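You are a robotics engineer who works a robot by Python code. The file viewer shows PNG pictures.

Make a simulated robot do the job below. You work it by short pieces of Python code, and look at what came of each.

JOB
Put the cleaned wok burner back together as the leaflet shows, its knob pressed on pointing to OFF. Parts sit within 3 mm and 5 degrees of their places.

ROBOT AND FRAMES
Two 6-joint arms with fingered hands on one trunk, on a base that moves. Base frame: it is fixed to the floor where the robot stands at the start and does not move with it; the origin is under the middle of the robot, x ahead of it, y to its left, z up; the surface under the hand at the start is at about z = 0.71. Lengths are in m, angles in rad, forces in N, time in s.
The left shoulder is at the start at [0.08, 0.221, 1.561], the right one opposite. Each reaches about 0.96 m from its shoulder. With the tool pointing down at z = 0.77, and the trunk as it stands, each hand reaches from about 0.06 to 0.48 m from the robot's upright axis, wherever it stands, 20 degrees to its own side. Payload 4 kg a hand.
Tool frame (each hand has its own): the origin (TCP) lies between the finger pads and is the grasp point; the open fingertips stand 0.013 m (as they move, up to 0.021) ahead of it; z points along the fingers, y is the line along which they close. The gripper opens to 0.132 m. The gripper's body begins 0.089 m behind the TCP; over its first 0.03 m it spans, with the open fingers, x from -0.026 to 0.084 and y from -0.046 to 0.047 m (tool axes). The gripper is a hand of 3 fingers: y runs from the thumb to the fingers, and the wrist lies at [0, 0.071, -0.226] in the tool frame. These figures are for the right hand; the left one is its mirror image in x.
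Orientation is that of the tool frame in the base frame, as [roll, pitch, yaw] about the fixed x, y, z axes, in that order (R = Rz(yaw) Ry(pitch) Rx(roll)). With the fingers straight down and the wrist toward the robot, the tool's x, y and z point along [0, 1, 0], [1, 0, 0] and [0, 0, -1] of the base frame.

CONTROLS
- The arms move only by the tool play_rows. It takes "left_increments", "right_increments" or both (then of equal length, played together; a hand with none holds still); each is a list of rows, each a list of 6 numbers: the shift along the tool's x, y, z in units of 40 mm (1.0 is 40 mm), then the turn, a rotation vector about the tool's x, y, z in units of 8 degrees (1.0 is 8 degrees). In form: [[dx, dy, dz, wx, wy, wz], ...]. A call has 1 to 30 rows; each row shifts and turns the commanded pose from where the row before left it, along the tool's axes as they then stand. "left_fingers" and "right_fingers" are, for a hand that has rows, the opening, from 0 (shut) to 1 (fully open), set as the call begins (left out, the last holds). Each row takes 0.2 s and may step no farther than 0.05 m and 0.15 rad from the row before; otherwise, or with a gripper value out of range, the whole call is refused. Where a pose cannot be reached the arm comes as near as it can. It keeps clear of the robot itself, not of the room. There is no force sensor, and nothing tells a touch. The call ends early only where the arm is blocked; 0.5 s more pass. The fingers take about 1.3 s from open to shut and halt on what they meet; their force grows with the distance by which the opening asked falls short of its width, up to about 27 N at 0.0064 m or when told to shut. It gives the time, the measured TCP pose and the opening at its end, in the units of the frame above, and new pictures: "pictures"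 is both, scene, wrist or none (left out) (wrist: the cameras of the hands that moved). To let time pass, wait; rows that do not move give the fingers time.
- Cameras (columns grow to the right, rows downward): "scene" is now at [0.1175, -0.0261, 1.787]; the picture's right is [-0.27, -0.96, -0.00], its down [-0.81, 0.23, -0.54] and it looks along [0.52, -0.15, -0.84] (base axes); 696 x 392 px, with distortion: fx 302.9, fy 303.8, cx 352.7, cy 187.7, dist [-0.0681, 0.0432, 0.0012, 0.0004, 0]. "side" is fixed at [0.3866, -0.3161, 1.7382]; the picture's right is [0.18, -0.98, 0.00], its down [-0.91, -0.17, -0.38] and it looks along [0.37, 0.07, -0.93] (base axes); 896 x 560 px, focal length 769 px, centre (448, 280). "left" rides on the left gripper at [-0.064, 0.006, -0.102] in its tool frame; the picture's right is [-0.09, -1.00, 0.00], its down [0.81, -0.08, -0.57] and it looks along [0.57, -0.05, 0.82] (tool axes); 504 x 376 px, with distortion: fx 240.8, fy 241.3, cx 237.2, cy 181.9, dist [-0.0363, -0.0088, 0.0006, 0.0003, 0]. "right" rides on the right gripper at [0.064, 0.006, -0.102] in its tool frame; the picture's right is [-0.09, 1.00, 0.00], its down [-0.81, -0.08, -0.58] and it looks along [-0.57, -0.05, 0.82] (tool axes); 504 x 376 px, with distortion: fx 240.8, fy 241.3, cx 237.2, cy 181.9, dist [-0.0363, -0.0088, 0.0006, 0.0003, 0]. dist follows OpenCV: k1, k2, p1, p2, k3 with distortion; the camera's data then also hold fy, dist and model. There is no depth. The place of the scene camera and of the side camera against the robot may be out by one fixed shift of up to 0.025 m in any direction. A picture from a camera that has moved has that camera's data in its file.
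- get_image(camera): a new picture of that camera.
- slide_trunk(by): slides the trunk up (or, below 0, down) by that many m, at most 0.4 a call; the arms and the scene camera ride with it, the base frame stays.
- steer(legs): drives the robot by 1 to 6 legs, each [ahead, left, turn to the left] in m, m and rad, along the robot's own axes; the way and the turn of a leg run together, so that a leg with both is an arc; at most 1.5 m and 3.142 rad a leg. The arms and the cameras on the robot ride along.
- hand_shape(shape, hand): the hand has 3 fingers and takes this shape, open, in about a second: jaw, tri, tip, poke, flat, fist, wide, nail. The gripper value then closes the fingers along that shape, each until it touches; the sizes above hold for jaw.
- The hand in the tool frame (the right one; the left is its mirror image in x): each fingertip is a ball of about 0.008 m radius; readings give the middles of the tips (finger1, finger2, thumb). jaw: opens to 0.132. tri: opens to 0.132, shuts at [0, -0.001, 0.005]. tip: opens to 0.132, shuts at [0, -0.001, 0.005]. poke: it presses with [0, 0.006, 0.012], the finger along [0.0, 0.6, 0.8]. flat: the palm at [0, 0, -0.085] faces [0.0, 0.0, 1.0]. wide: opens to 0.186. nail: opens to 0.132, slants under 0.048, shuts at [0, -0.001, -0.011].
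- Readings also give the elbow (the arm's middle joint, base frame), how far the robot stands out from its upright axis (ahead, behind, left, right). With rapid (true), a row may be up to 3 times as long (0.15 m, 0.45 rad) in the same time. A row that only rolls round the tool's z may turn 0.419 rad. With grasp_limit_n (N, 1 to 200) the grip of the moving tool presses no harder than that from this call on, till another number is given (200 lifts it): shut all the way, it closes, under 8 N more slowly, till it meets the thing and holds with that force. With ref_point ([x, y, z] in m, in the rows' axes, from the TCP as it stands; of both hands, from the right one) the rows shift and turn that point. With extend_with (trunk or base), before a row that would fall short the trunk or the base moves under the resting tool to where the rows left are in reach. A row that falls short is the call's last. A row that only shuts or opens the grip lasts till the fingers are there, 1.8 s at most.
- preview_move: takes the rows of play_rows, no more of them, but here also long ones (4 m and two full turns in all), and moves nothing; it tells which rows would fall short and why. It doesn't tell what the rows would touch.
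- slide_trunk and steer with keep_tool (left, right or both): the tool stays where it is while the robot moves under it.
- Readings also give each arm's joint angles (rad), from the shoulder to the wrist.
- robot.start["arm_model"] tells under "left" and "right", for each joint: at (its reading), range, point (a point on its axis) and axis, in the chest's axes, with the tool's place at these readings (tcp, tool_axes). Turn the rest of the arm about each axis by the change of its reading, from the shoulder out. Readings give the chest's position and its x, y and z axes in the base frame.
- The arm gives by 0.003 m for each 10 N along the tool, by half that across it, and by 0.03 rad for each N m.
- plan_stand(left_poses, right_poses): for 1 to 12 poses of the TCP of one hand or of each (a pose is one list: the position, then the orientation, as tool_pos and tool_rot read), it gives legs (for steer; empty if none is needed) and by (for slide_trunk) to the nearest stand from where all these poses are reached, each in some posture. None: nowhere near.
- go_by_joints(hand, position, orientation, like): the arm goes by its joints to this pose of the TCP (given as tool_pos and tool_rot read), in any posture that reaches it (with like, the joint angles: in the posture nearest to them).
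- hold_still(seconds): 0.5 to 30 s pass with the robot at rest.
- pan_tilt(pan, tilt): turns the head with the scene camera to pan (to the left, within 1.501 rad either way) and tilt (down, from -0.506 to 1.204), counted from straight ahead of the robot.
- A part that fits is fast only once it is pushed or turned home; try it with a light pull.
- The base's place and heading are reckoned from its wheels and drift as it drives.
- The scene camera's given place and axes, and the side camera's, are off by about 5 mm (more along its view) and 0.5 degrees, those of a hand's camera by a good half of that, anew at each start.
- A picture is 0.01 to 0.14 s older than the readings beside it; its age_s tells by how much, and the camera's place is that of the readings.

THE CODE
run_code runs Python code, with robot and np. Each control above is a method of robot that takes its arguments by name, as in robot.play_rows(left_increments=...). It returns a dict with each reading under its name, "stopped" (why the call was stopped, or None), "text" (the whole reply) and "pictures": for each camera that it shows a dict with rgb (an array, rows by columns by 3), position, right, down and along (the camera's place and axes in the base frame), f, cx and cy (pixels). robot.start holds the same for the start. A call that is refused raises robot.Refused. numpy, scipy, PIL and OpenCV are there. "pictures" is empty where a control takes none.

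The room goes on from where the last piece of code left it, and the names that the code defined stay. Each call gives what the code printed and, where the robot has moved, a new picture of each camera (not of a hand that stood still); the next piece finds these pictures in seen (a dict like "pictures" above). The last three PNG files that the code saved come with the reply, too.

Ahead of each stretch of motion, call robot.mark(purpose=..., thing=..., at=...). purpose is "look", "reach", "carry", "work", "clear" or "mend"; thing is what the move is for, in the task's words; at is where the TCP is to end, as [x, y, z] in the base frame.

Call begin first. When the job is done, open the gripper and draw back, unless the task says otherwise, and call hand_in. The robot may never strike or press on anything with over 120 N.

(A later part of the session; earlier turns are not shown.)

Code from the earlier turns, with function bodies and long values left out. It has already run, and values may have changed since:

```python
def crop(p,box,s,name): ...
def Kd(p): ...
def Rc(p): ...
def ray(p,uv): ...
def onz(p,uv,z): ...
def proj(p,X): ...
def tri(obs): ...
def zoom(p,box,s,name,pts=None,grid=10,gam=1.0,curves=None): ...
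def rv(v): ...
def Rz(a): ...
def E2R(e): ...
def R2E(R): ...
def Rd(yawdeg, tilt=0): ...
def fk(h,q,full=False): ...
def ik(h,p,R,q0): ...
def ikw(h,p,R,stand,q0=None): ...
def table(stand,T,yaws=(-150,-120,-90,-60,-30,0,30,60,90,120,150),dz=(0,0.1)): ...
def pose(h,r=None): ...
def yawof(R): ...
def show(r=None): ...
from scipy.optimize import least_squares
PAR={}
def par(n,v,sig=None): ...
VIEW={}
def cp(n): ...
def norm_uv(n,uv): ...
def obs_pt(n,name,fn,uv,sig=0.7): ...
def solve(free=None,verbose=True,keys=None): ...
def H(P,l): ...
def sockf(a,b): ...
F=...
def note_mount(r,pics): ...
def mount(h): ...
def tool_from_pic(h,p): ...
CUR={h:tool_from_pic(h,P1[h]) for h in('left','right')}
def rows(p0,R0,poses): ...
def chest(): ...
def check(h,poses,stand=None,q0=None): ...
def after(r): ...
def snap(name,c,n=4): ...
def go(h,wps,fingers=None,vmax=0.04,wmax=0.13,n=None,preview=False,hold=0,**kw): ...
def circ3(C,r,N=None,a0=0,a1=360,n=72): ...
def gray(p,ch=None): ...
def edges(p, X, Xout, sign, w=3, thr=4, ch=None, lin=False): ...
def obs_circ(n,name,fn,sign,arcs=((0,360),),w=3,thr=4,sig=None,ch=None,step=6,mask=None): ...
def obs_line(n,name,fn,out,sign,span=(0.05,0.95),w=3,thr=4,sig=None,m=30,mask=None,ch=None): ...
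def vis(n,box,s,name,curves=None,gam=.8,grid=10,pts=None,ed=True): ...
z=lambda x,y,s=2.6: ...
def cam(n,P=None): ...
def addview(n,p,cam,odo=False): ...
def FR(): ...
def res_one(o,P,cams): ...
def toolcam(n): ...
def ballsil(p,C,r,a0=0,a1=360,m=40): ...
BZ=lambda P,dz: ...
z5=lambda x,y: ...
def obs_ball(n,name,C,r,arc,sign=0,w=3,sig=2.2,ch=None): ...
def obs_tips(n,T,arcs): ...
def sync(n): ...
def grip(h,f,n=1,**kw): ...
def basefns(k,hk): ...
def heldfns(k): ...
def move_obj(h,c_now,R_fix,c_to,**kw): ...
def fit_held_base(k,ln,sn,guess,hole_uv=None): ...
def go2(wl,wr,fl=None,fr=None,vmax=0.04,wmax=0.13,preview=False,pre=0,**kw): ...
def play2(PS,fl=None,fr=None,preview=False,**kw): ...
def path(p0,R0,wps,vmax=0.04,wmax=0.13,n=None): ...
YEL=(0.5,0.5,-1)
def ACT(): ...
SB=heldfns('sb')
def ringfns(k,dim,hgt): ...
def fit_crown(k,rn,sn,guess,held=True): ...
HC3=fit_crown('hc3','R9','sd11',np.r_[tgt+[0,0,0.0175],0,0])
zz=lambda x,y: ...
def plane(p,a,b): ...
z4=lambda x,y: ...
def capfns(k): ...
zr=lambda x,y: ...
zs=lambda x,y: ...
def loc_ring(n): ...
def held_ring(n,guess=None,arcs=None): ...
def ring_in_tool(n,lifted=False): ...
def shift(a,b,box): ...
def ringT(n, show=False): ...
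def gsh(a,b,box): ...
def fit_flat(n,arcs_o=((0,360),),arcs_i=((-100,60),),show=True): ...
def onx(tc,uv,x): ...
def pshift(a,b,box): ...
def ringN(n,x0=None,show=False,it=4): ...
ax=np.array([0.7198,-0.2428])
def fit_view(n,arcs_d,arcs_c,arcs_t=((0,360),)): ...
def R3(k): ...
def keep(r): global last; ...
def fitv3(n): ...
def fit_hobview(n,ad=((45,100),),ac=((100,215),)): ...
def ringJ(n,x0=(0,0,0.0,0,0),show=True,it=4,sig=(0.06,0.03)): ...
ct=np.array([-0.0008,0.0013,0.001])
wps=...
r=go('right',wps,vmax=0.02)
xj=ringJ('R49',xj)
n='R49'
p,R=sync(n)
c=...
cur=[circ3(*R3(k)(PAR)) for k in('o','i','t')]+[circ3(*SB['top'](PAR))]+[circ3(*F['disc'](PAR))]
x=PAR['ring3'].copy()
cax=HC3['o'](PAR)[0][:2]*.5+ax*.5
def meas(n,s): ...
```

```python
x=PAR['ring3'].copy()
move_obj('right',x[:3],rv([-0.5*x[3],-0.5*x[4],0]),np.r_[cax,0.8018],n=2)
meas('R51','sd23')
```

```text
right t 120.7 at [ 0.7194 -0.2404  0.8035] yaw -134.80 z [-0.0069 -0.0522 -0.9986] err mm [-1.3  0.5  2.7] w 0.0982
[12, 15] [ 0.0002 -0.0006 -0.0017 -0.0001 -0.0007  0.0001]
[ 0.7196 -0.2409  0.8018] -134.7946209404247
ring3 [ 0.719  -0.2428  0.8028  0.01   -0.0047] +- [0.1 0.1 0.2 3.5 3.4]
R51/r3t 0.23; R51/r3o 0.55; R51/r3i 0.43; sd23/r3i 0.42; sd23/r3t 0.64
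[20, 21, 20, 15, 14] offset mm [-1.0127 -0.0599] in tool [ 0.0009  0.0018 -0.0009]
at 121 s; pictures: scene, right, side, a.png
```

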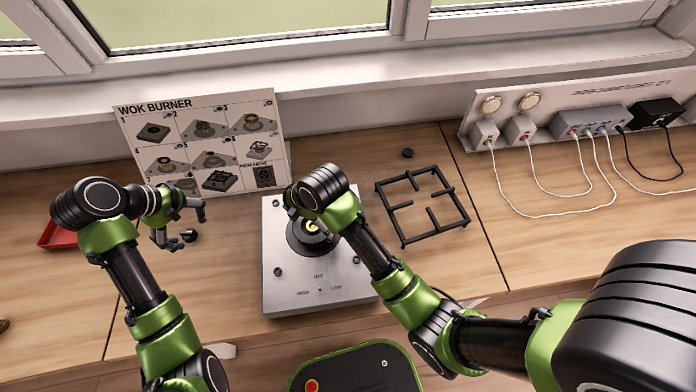

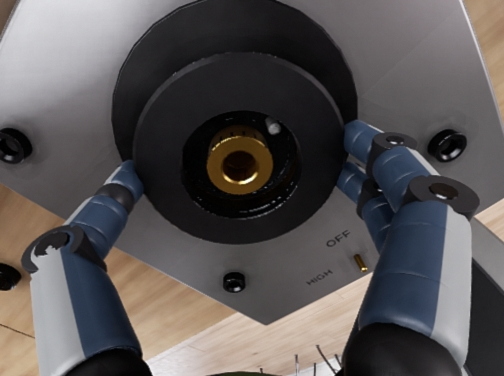

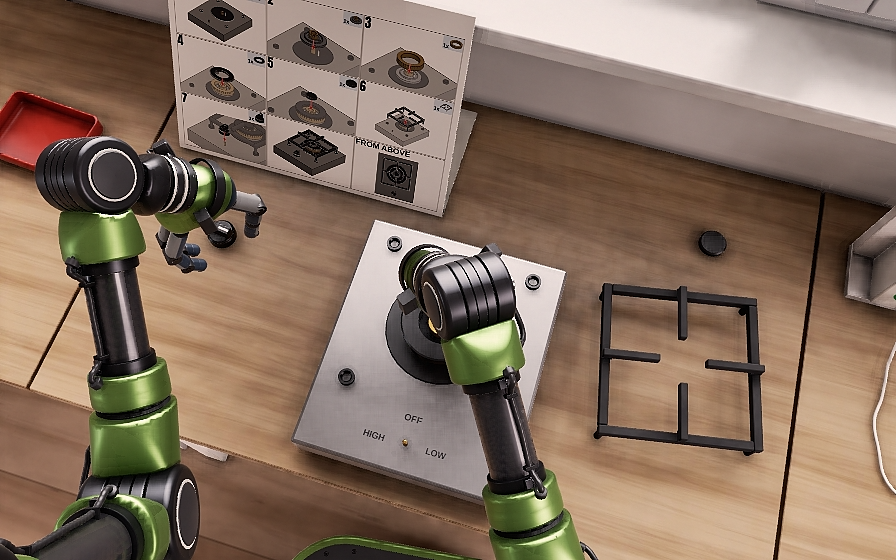

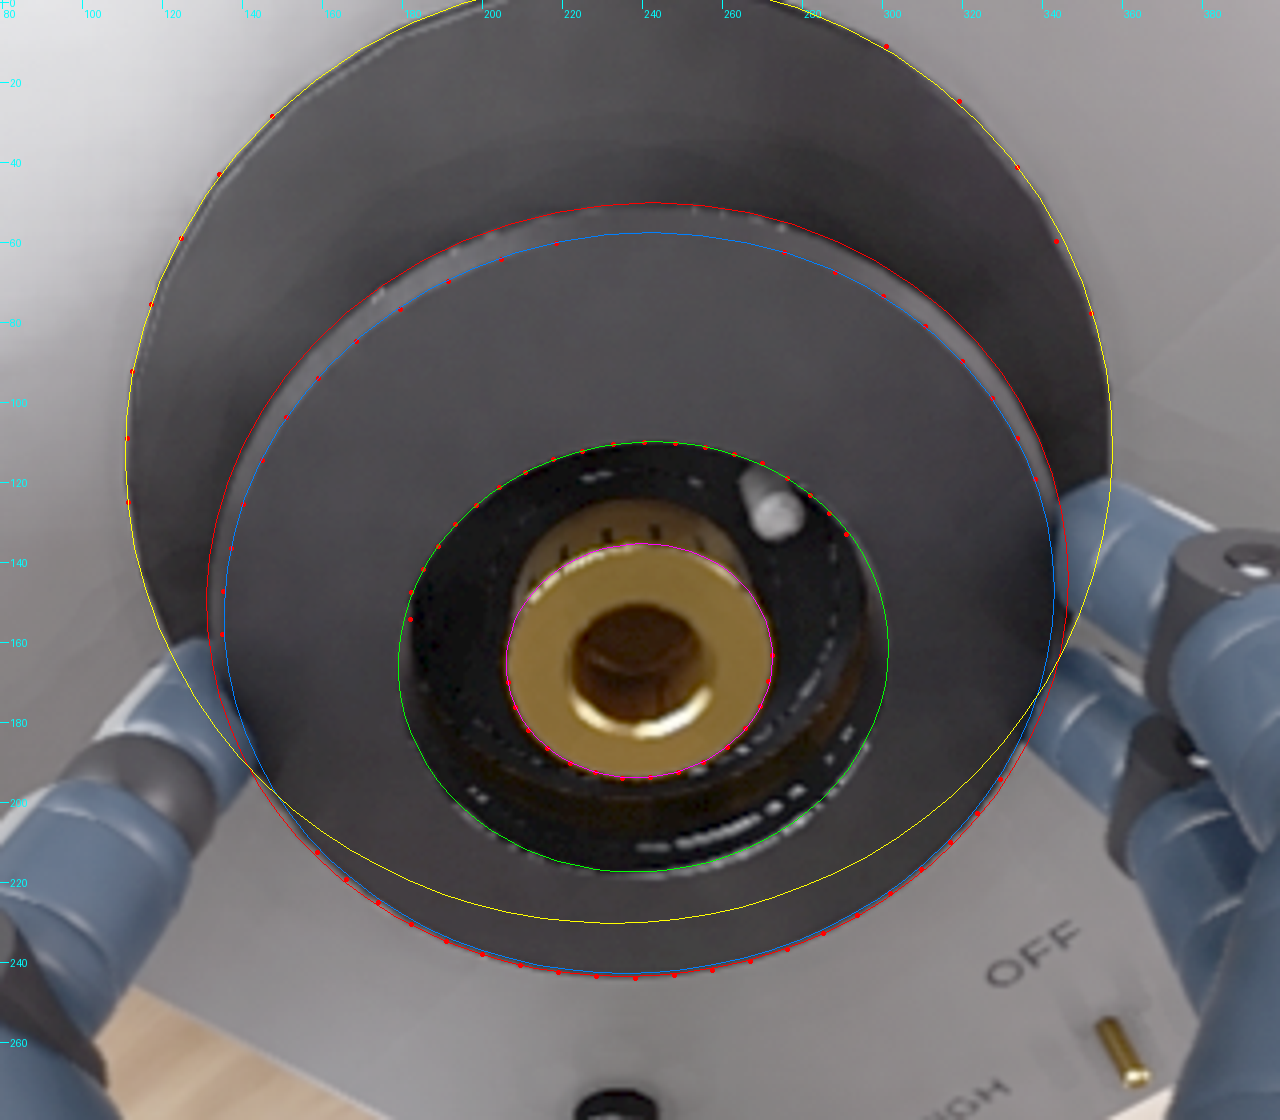

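```python
p,R=CUR['right']
go('right',[(p+[0.0006,0,-0.0012],R)],n=1)
robot.mark(purpose='clear',thing='ring cap',at=[float(p[0]),float(p[1]),0.85])
grip('right',0.95,n=1)
meas('R52','sd24')
```

```text
right t 121.7 at [ 0.7215 -0.2407  0.8014] yaw -134.77 z [-0.0068 -0.0534 -0.9986] err mm [1.2 0.2 0.8] w 0.0982
t 122.9 w 0.1251 tips [[0.0121, 0.0709, 0.005], [-0.0119, 0.0714, 0.0051], [-0.0005, -0.0721, 0.0048]] at [ 0.7209 -0.2415  0.8013]
[12, 15] [ 0.0007  0.0002 -0.0015  0.0008 -0.0015 -0.0002]
[ 0.7218 -0.2413  0.7997] -134.7950200415659
ring3 [ 0.7201 -0.2423  0.8014 -0.0131 -0.0337] +- [0.1 0.1 0.2 3.3 3.2]
R52/r3t 0.21; R52/r3o 0.43; R52/r3i 0.39; sd24/r3i 0.54; sd24/r3t 0.65
[23, 21, 19, 15, 14] offset mm [0.1366 0.3731] in tool [-0.0004  0.002  -0.0016]
at 123 s; pictures: scene, right, side, a.png
```

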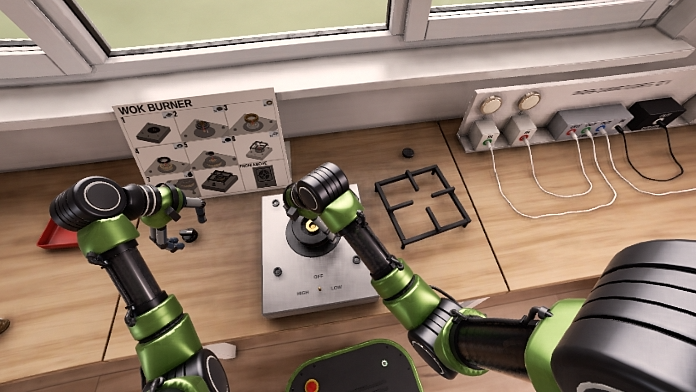

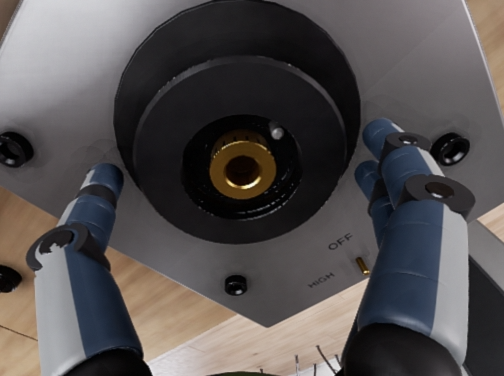

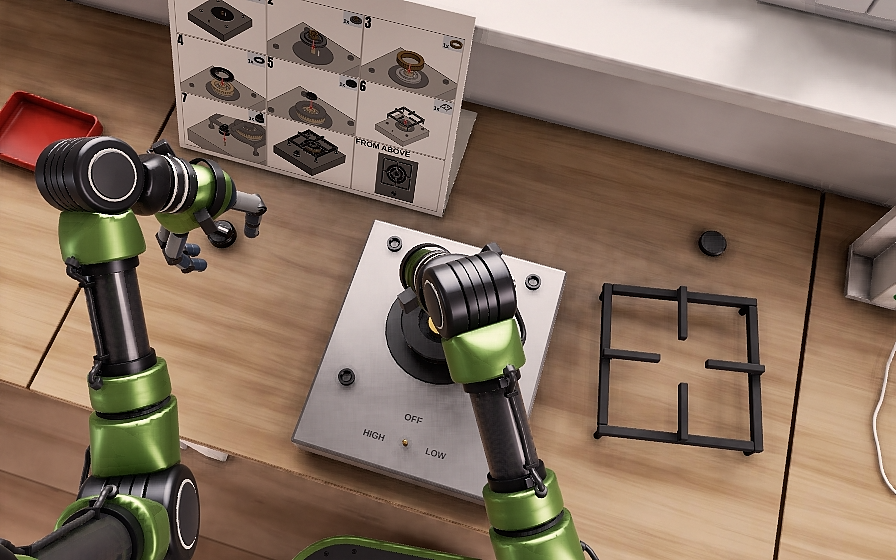

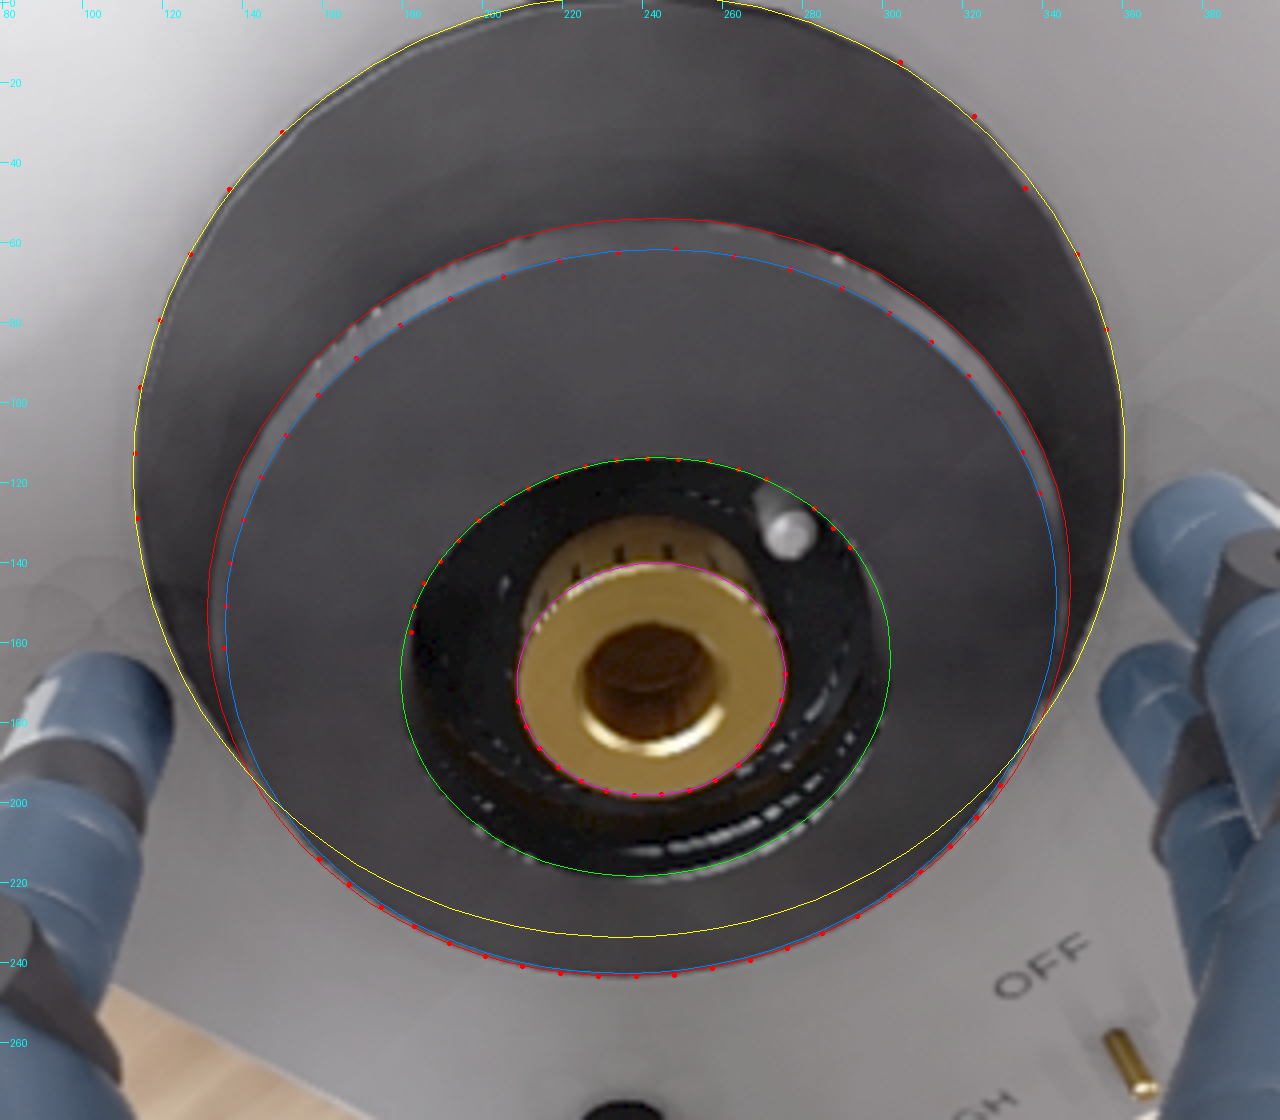

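```python
ringseat=PAR['ring3'].copy()
snap('sd25','side',12);snap('sc5','scene',12)
zoom(VIEW['sd25']['p'],(690,222,735,267),20,'a.png',gam=.5,grid=5)
zoom(VIEW['sc5']['p'],(393,138,423,168),26,'b.png',gam=.5,grid=5)
zoom(VIEW['sd25']['p'],(175,50,375,175),7,'c.png',gam=.7,grid=0)
print([ (k,VIEW[k]['cam']) for k in VIEW if k[0]=='L'])
```

```text
[('L0', 'left'), ('L1', 'left'), ('L2', 'left'), ('L3', 'left'), ('L4', 'left'), ('L5', 'left'), ('L6', 'left'), ('L7', 'left'), ('L8', 'left'), ('L9', 'left'), ('L10', 'left'), ('L11', 'left'), ('L12', 'left'), ('L13', 'left'), ('L14', 'left'), ('L15', 'left')]
at 123 s; pictures: a.png, b.png, c.png
```

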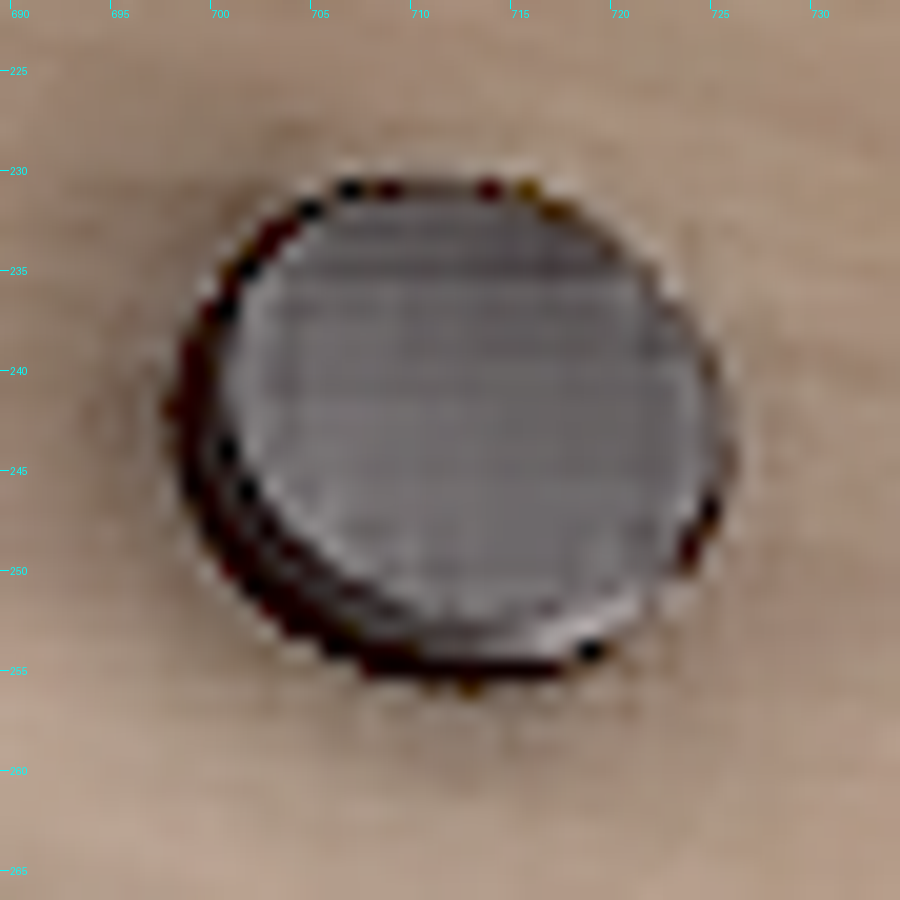

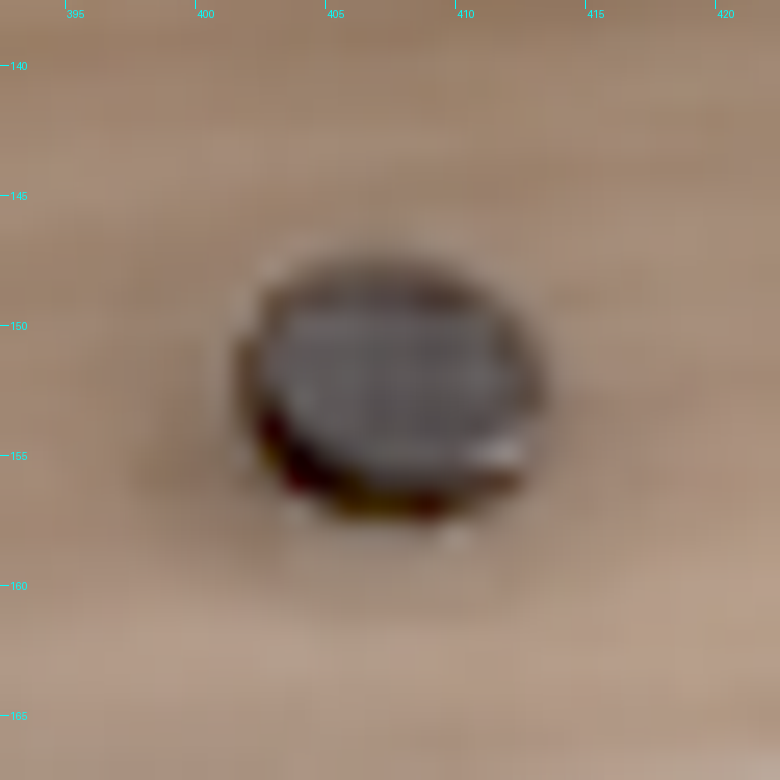

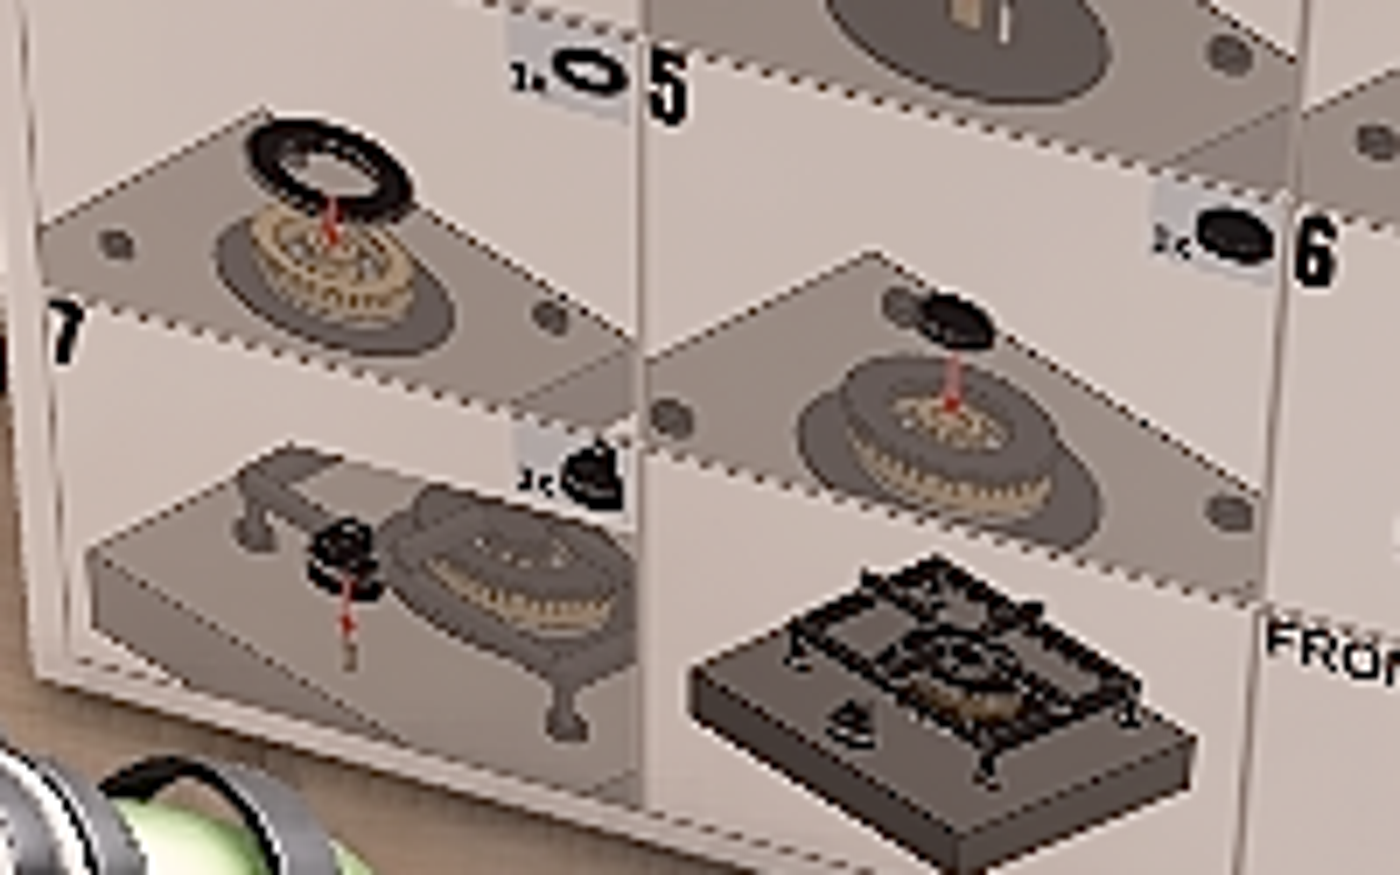

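```python
ps_=cp('sd25');print([onz(ps_,(713,241.8),z) for z in (0.718,0.72,0.725)])
sc=onz(ps_,(713,241.8),0.720)
p,R=CUR['right'];Rc5=Rd(-140)
wps=[(np.r_[p[:2],0.842],R),(np.array([0.76,-0.31,0.845]),Rd(-135)),(np.array([0.87,-0.51,0.81]),Rd(-138)),(np.r_[sc[:2],0.772],Rc5)]
go('right',wps,vmax=0.045,preview=True)
r=after(robot.hand_shape(shape='nail',hand='right'))
robot.mark(purpose='reach',thing='small cap',at=[float(sc[0]),float(sc[1]),0.709])
r=go('right',wps,vmax=0.045,fingers=0.95)
snap('R53','right',8);snap('sd26','side',8)
zoom(VIEW['R53']['p'],(170,40,310,160),9,'a.png',gam=.5,grid=10)
vis('sd26',(380,270,510,395),8,'b.png',gam=.6,curves=[circ3(np.r_[cax,0.8014],r_) for r_ in(0.0305,0.0511)],ed=False);
```

```text
[array([ 0.9366, -0.6026,  0.718 ]), array([ 0.9356, -0.602 ,  0.72  ]), array([ 0.9329, -0.6005,  0.725 ])]
12 rows ([0.17, 0.18, 0.27, 0.36, 0.44, 0.48, 0.49, 0.51, 0.55, 0.61, 0.68, 0.7], array([ 0.3249,  0.6341,  0.    ,  1.0245,  0.6047, -1.3024,  2.0654]))
every row is in reach
right fingertips at the last pose, as now bent (base frame): [[0.888, -0.656, 0.769], [0.873, -0.638, 0.769], [0.99, -0.555, 0.769]]
right t 127.2 at [ 0.9359 -0.602   0.7737] yaw -139.88 z [-0.0045 -0.0014 -1.    ] err mm [ 0.3 -0.1  1.7] w 0.1254
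at 127 s; pictures: scene, right, side, a.png, b.png
```

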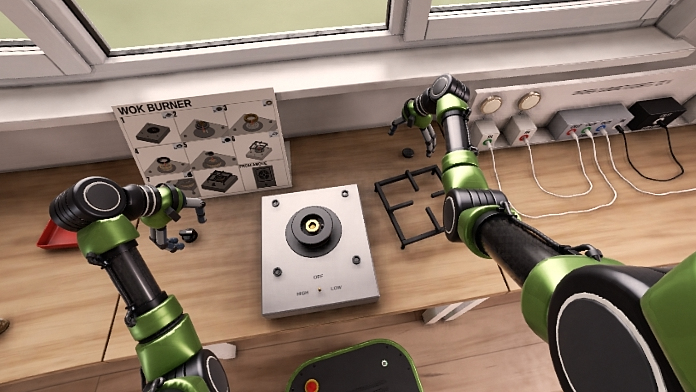

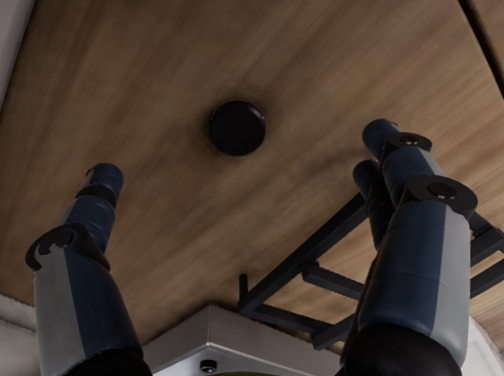

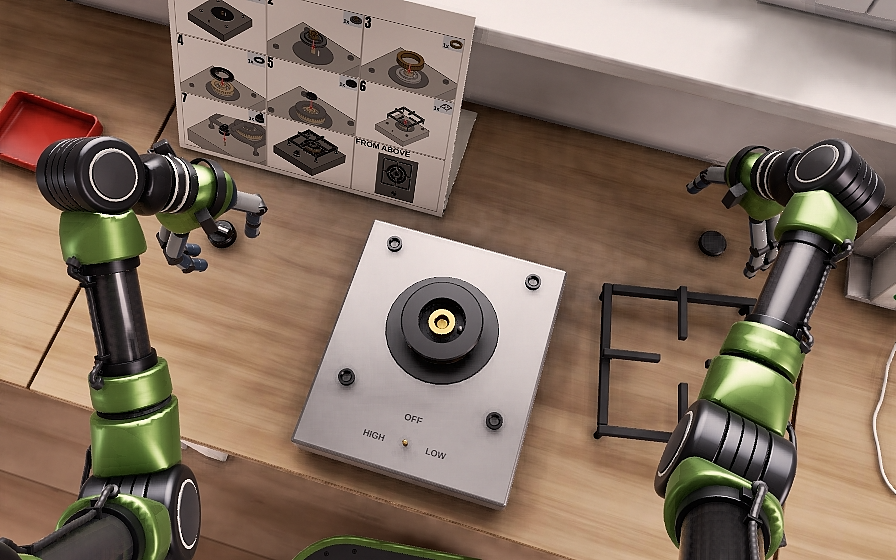

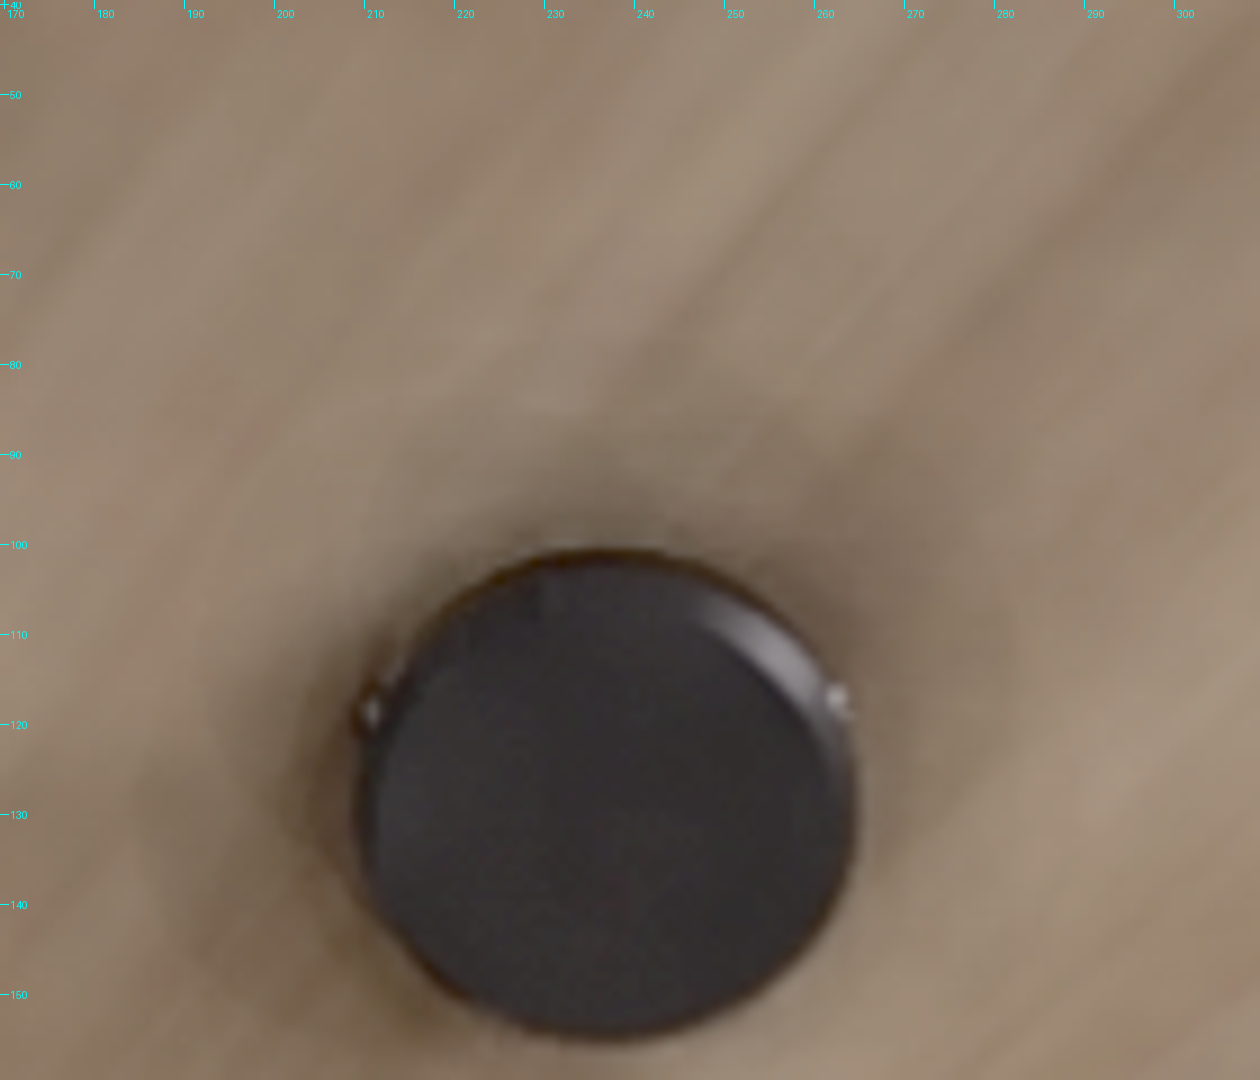

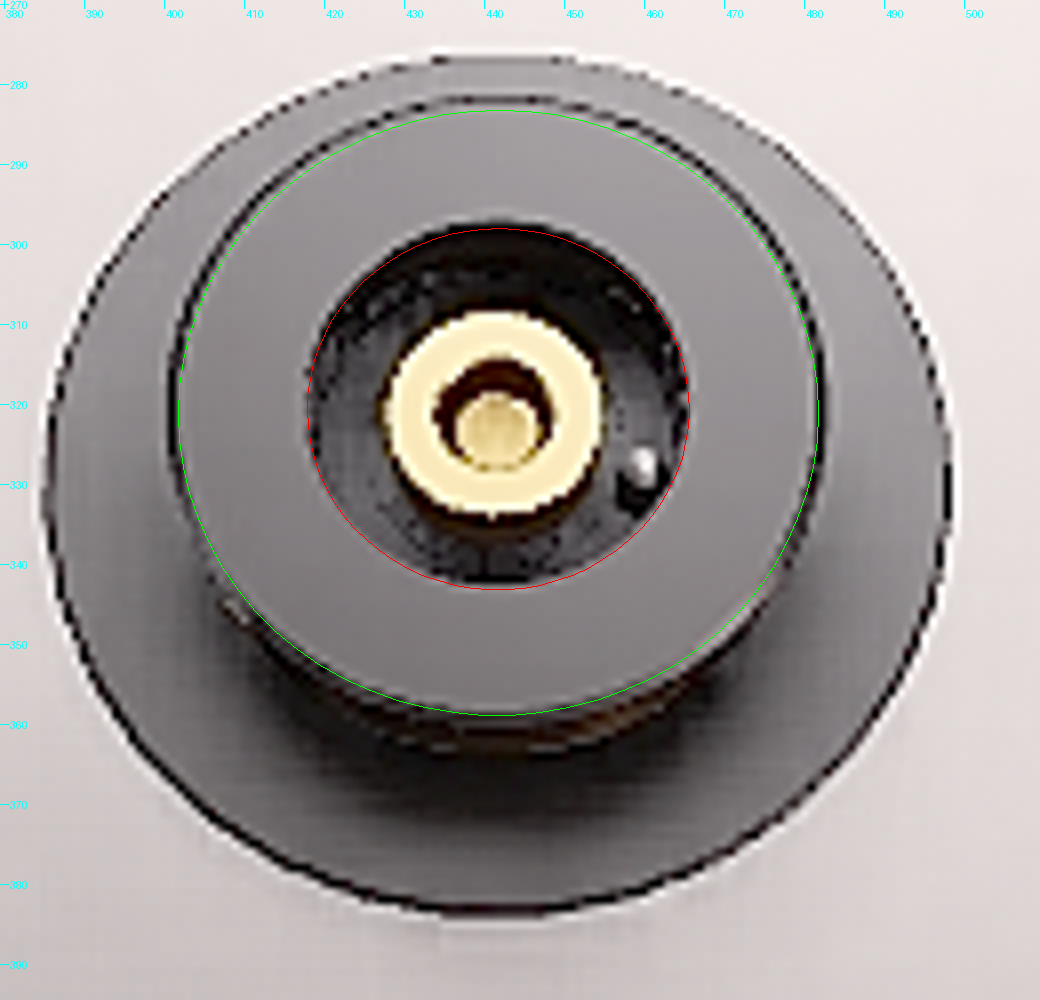

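```python
par('scap',[0.9356,-0.602,0.720],[0.01,0.01,0.01]);par('scr',[0.0205,0.0185,0.006],[0.003,0.003,0.003])
def S5(k):
    def f(P):
        x=P['scap'];ro,rt,h=P['scr']
        return {'o':(x-[0,0,0.0017],ro),'t':(x,rt),'ob':(x-[0,0,h],ro)}[k]
    return f
for it in range(4):
    w=max(2,5-it)
    c=[obs_circ('R53','s5o',S5('o'),1,arcs=((55,205),),w=w,thr=2,step=10),obs_circ('R53','s5ob',S5('ob'),1,arcs=((-85,-15),),w=w,thr=2,step=10),obs_circ('R53','s5t',S5('t'),1,arcs=((-110,-65),),w=3,thr=2,step=10),
       obs_circ('sd26','s5o',S5('o'),1,arcs=((-100,50),),w=2,thr=2,step=12),obs_circ('sd26','s5ob',S5('ob'),1,arcs=((90,210),),w=2,thr=2,step=12),obs_circ('sd26','s5t',S5('t'),-1,arcs=((80,170),),w=2,thr=2,step=12)]
    solve(['scap','scr'],it==3,keys=lambda q:q[1].startswith('s5'))
cur=[circ3(*S5(k)(PAR)) for k in('o','t','ob')]
vis('R53',(195,85,280,170),12,'a.png',gam=.5,curves=cur);vis('sd26',(690,222,735,267),20,'b.png',gam=.5,grid=5,curves=cur)
zoom(VIEW['R53']['p'],(190,170,504,376),4,'c.png',gam=.5,grid=20);
```

```text
scap [ 0.935  -0.6012  0.7215] +- [0.1 0.1 0.4]
scr [0.0196 0.0171 0.0071] +- [0.2 0.2 1. ]
R53/s5o 0.47; R53/s5ob 0.12; sd26/s5o 0.20; sd26/s5ob 0.22; sd26/s5t 0.17; R53/s5t 0.14
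at 127 s; pictures: a.png, b.png, c.png
```

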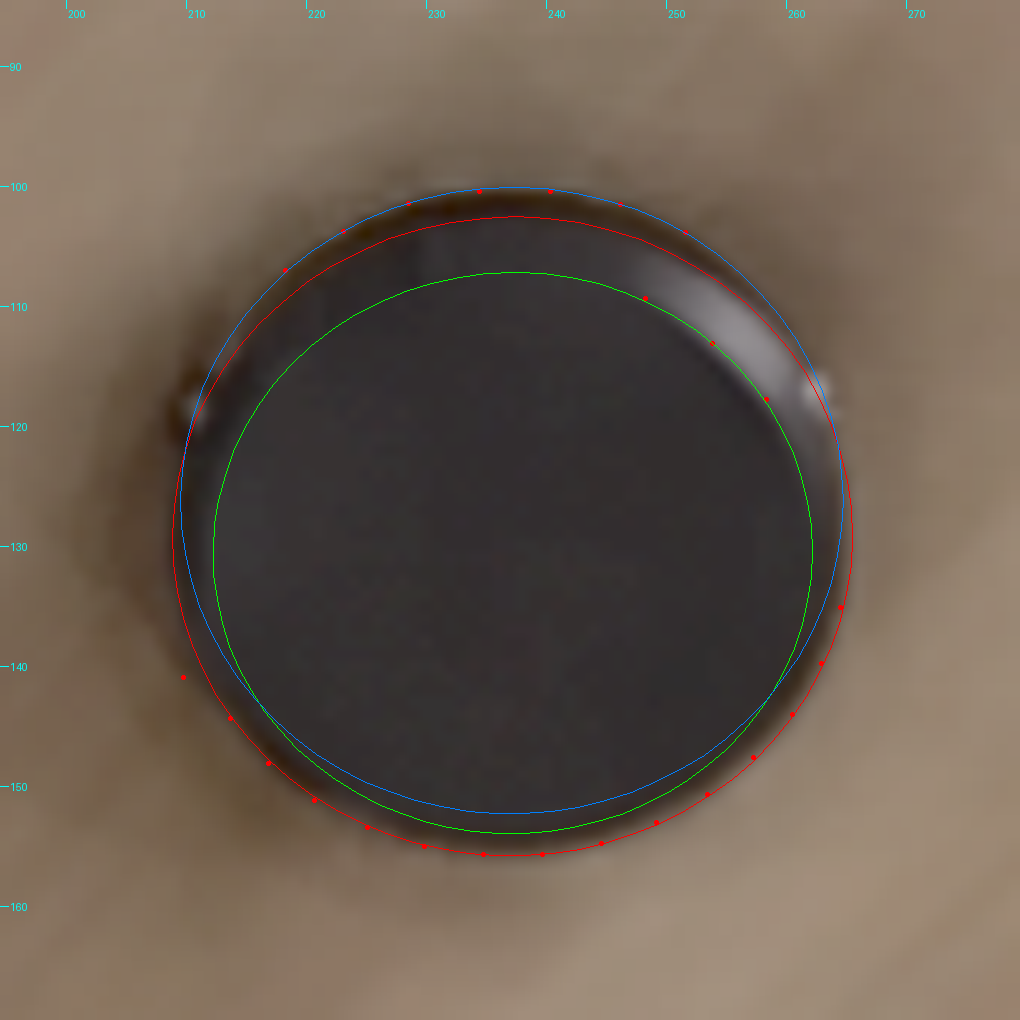

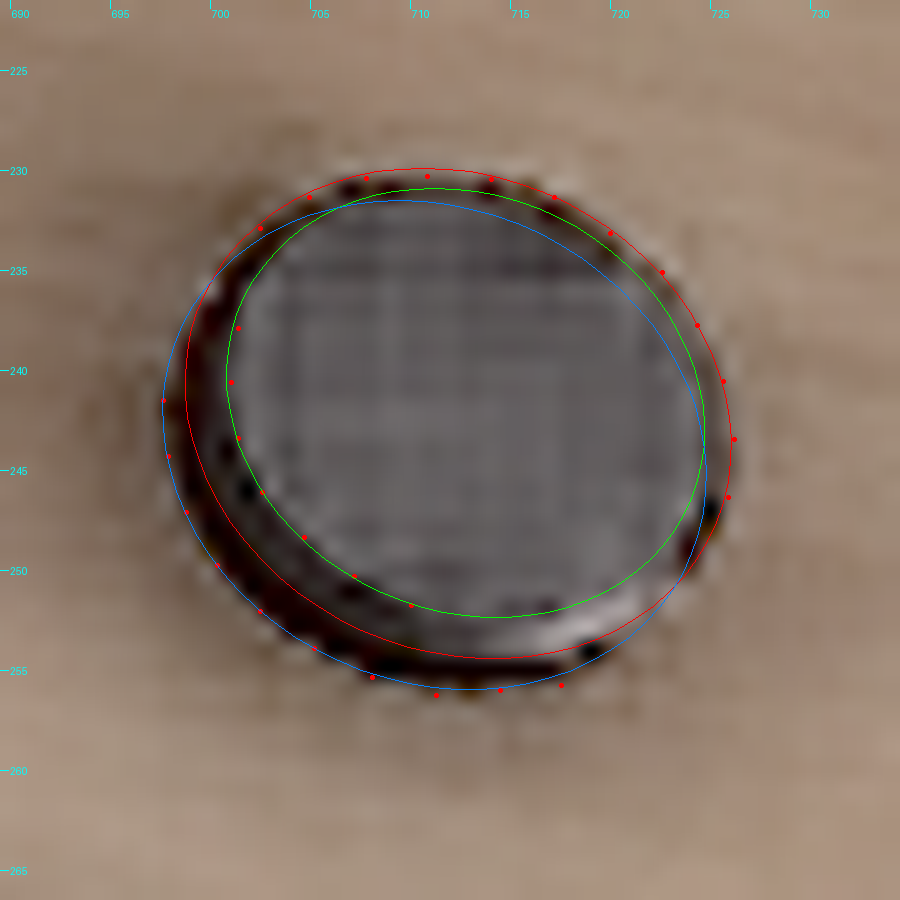

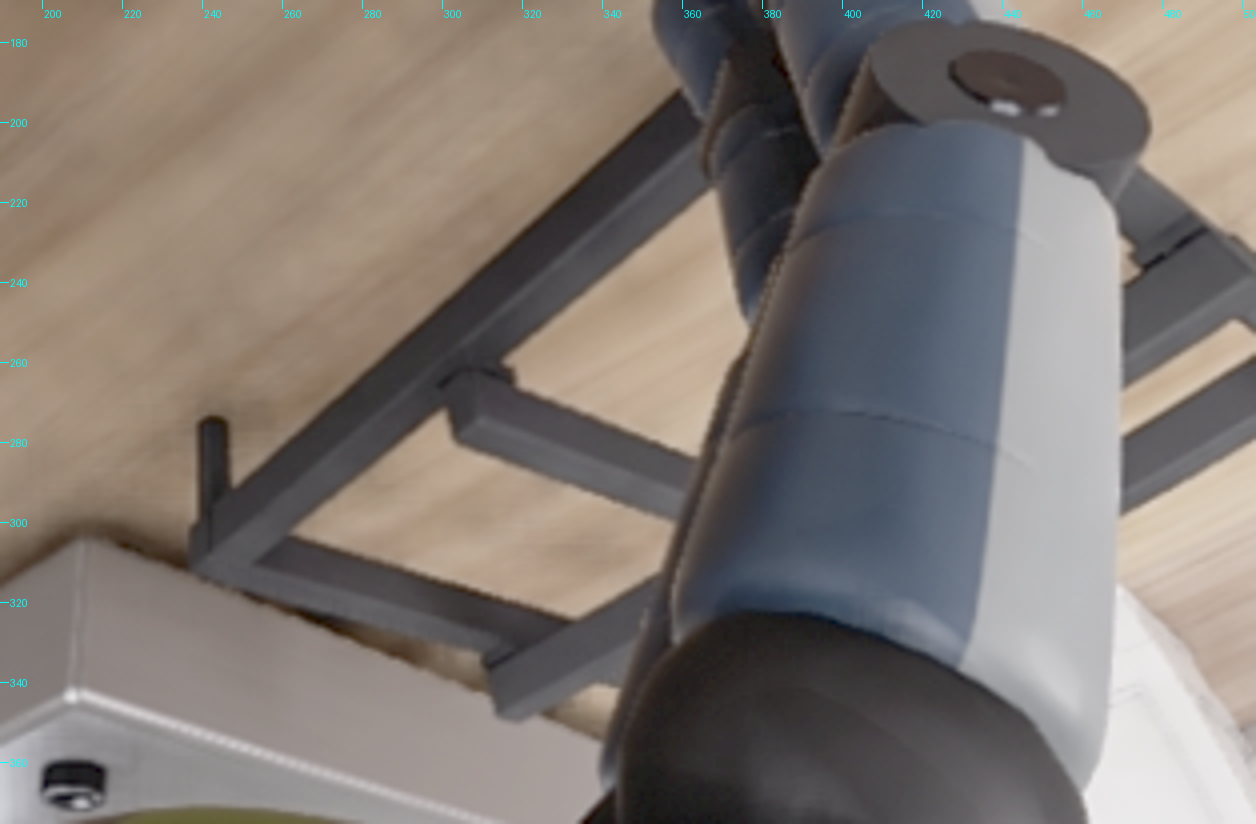

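```python
sc=PAR['scap'].copy();R5=Rd(-140,1.0)
# three-point grip: the cap's centre lies about 1.3 mm to the fingers' side of the TCP
tg=np.r_[sc[:2],0.728]-0.0013*R5[:,1]*[1,1,0]
r=go('right',[(tg,R5)],fingers=0.36,n=6);print(r['right_fingertips'])
snap('R54','right',6)
def capT(n,x0,show=True,box=(150,90,330,250)):
    tc=toolcam(n);g=dict(tc);g['rgb']=(np.clip(np.log(VIEW[n]['p']['rgb'].astype(float)+10)*60-120,0,255))
    x=np.array(x0,float);ro,rt,h=0.0194,0.0171,0.0065
    def geo(x):
        N=rv([x[3],x[4],0])@np.array([0,0,1.]);C=x[:3]
        return [(C+0.0017*N,ro,N),(C+h*N,ro,N)]
    def cir(C,r,N,a,b,m=14):
        ex=np.cross([0,1.,0],N);ex/=np.linalg.norm(ex);ey=np.cross(N,ex);t=np.radians(np.linspace(a,b,m))[:,None]
        return C+r*(np.cos(t)*ex+np.sin(t)*ey)
    ARC=[(((150,235),),1),(((-55,25),),1)]
    for k in range(4):
        E=[np.concatenate([edges(g,cir(C,r,N,a,b),cir(C,r*1.02,N,a,b),s,max(2,8-2*k),2) for a,b in arcs]) for (C,r,N),(arcs,s) in zip(geo(x),ARC)]
        def f(x):
            out=[]
            for (C,r,N),e in zip(geo(x),E):
                if len(e)==0: continue
                v=ray(tc,e);t=((C-tc['position'])@N)/(v@N);out.append((np.linalg.norm(tc['position']+v*t[:,None]-C,axis=1)-r)/0.0003)
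            return np.r_[np.concatenate(out),(x[3]-x0[3])/0.03,(x[4]-x0[4])/0.02,(x[2]-x0[2])/0.002]
        x=least_squares(f,x,loss='soft_l1',x_scale=1e-3).x
    print(n,[len(e) for e in E],'centre mm',np.round(x[:3]*1000,2),'tilt deg',np.round(np.degrees(x[3:]),2))
    if show: zoom(VIEW[n]['p'],box,7,'a.png',gam=.5,grid=10,pts=np.concatenate(E),curves=[proj(tc,cir(C,r,N,0,360,90)) for C,r,N in geo(x)])
    return x
p,R=CUR['right'];print('expected',R.T@(sc-p));xc=capT('R54',np.r_[R.T@(sc-p),-0.017,0])
```

```text
right t 129.0 at [ 0.9338 -0.5996  0.7271] yaw -139.96 z [ 0.0138  0.0132 -0.9998] err mm [-2.2  0.8 -0.9] w 0.0493
[[0.0121, 0.0312, -0.01], [-0.0115, 0.0322, -0.0096], [-0.0002, -0.0332, -0.0104]]
expected [0.002  0.0002 0.0056]
R54 [14, 14] centre mm [ 2.15 -0.24  5.24] tilt deg [-0.68 -0.52]
at 129 s; pictures: scene, right, side, a.png
```

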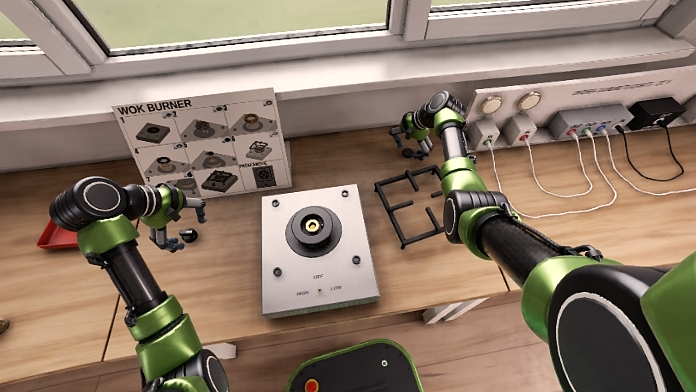

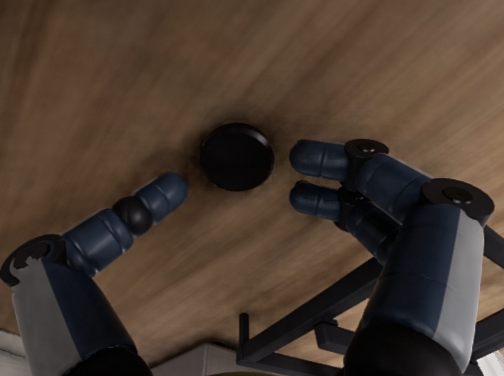

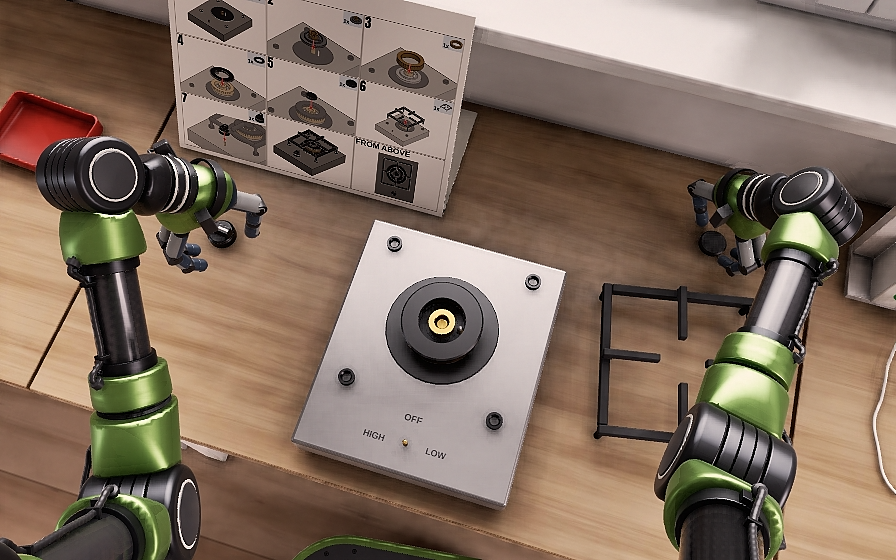

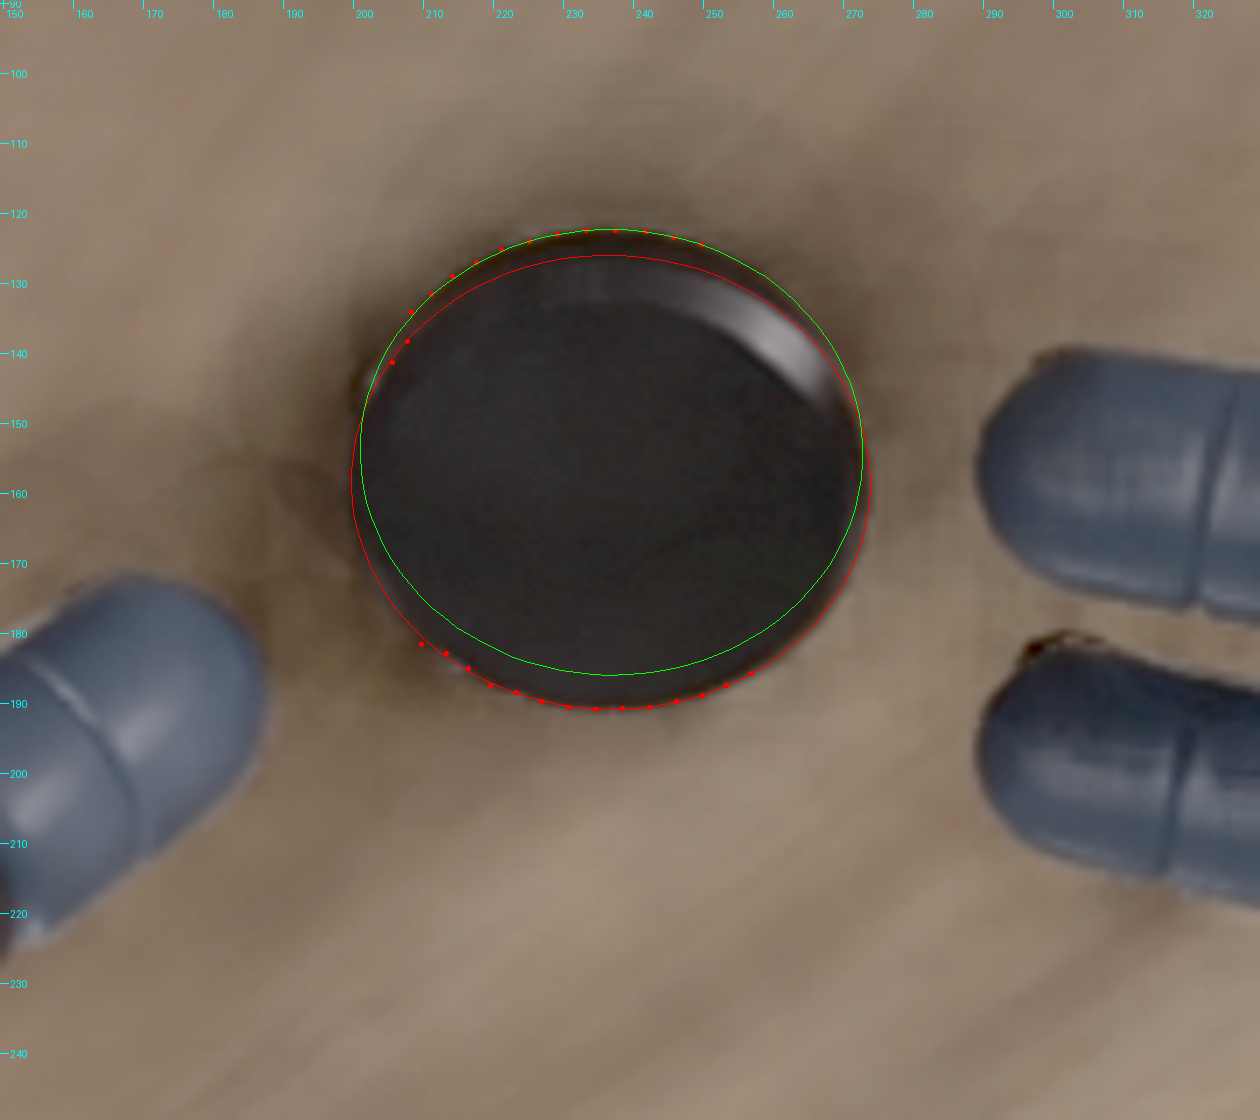

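```python
p,R=CUR['right'];cw=p+R@xc[:3]
tg=np.r_[cw[:2],0.7105]-0.0013*R5[:,1]*[1,1,0]
r=go('right',[(tg,R5)],fingers=0.335,n=3);print(r['right_fingertips'])
snap('R55','right',6)
p,R=CUR['right'];print('expected',R.T@(cw-p));xc=capT('R55',np.r_[R.T@(cw-p),-0.017,0])
```

```text
right t 130.1 at [ 0.9364 -0.5998  0.7108] yaw -139.90 z [ 0.012   0.0132 -0.9998] err mm [-0.1  0.3  0.3] w 0.0432
[[0.0122, 0.0302, -0.0088], [-0.0117, 0.0303, -0.0098], [0.0, -0.0311, -0.0135]]
expected [ 0.0003  0.0013 -0.0111]
R55 [14, 11] centre mm [ -0.01   1.87 -11.43] tilt deg [-1.06 -0.42]
at 130 s; pictures: scene, right, side, a.png
```

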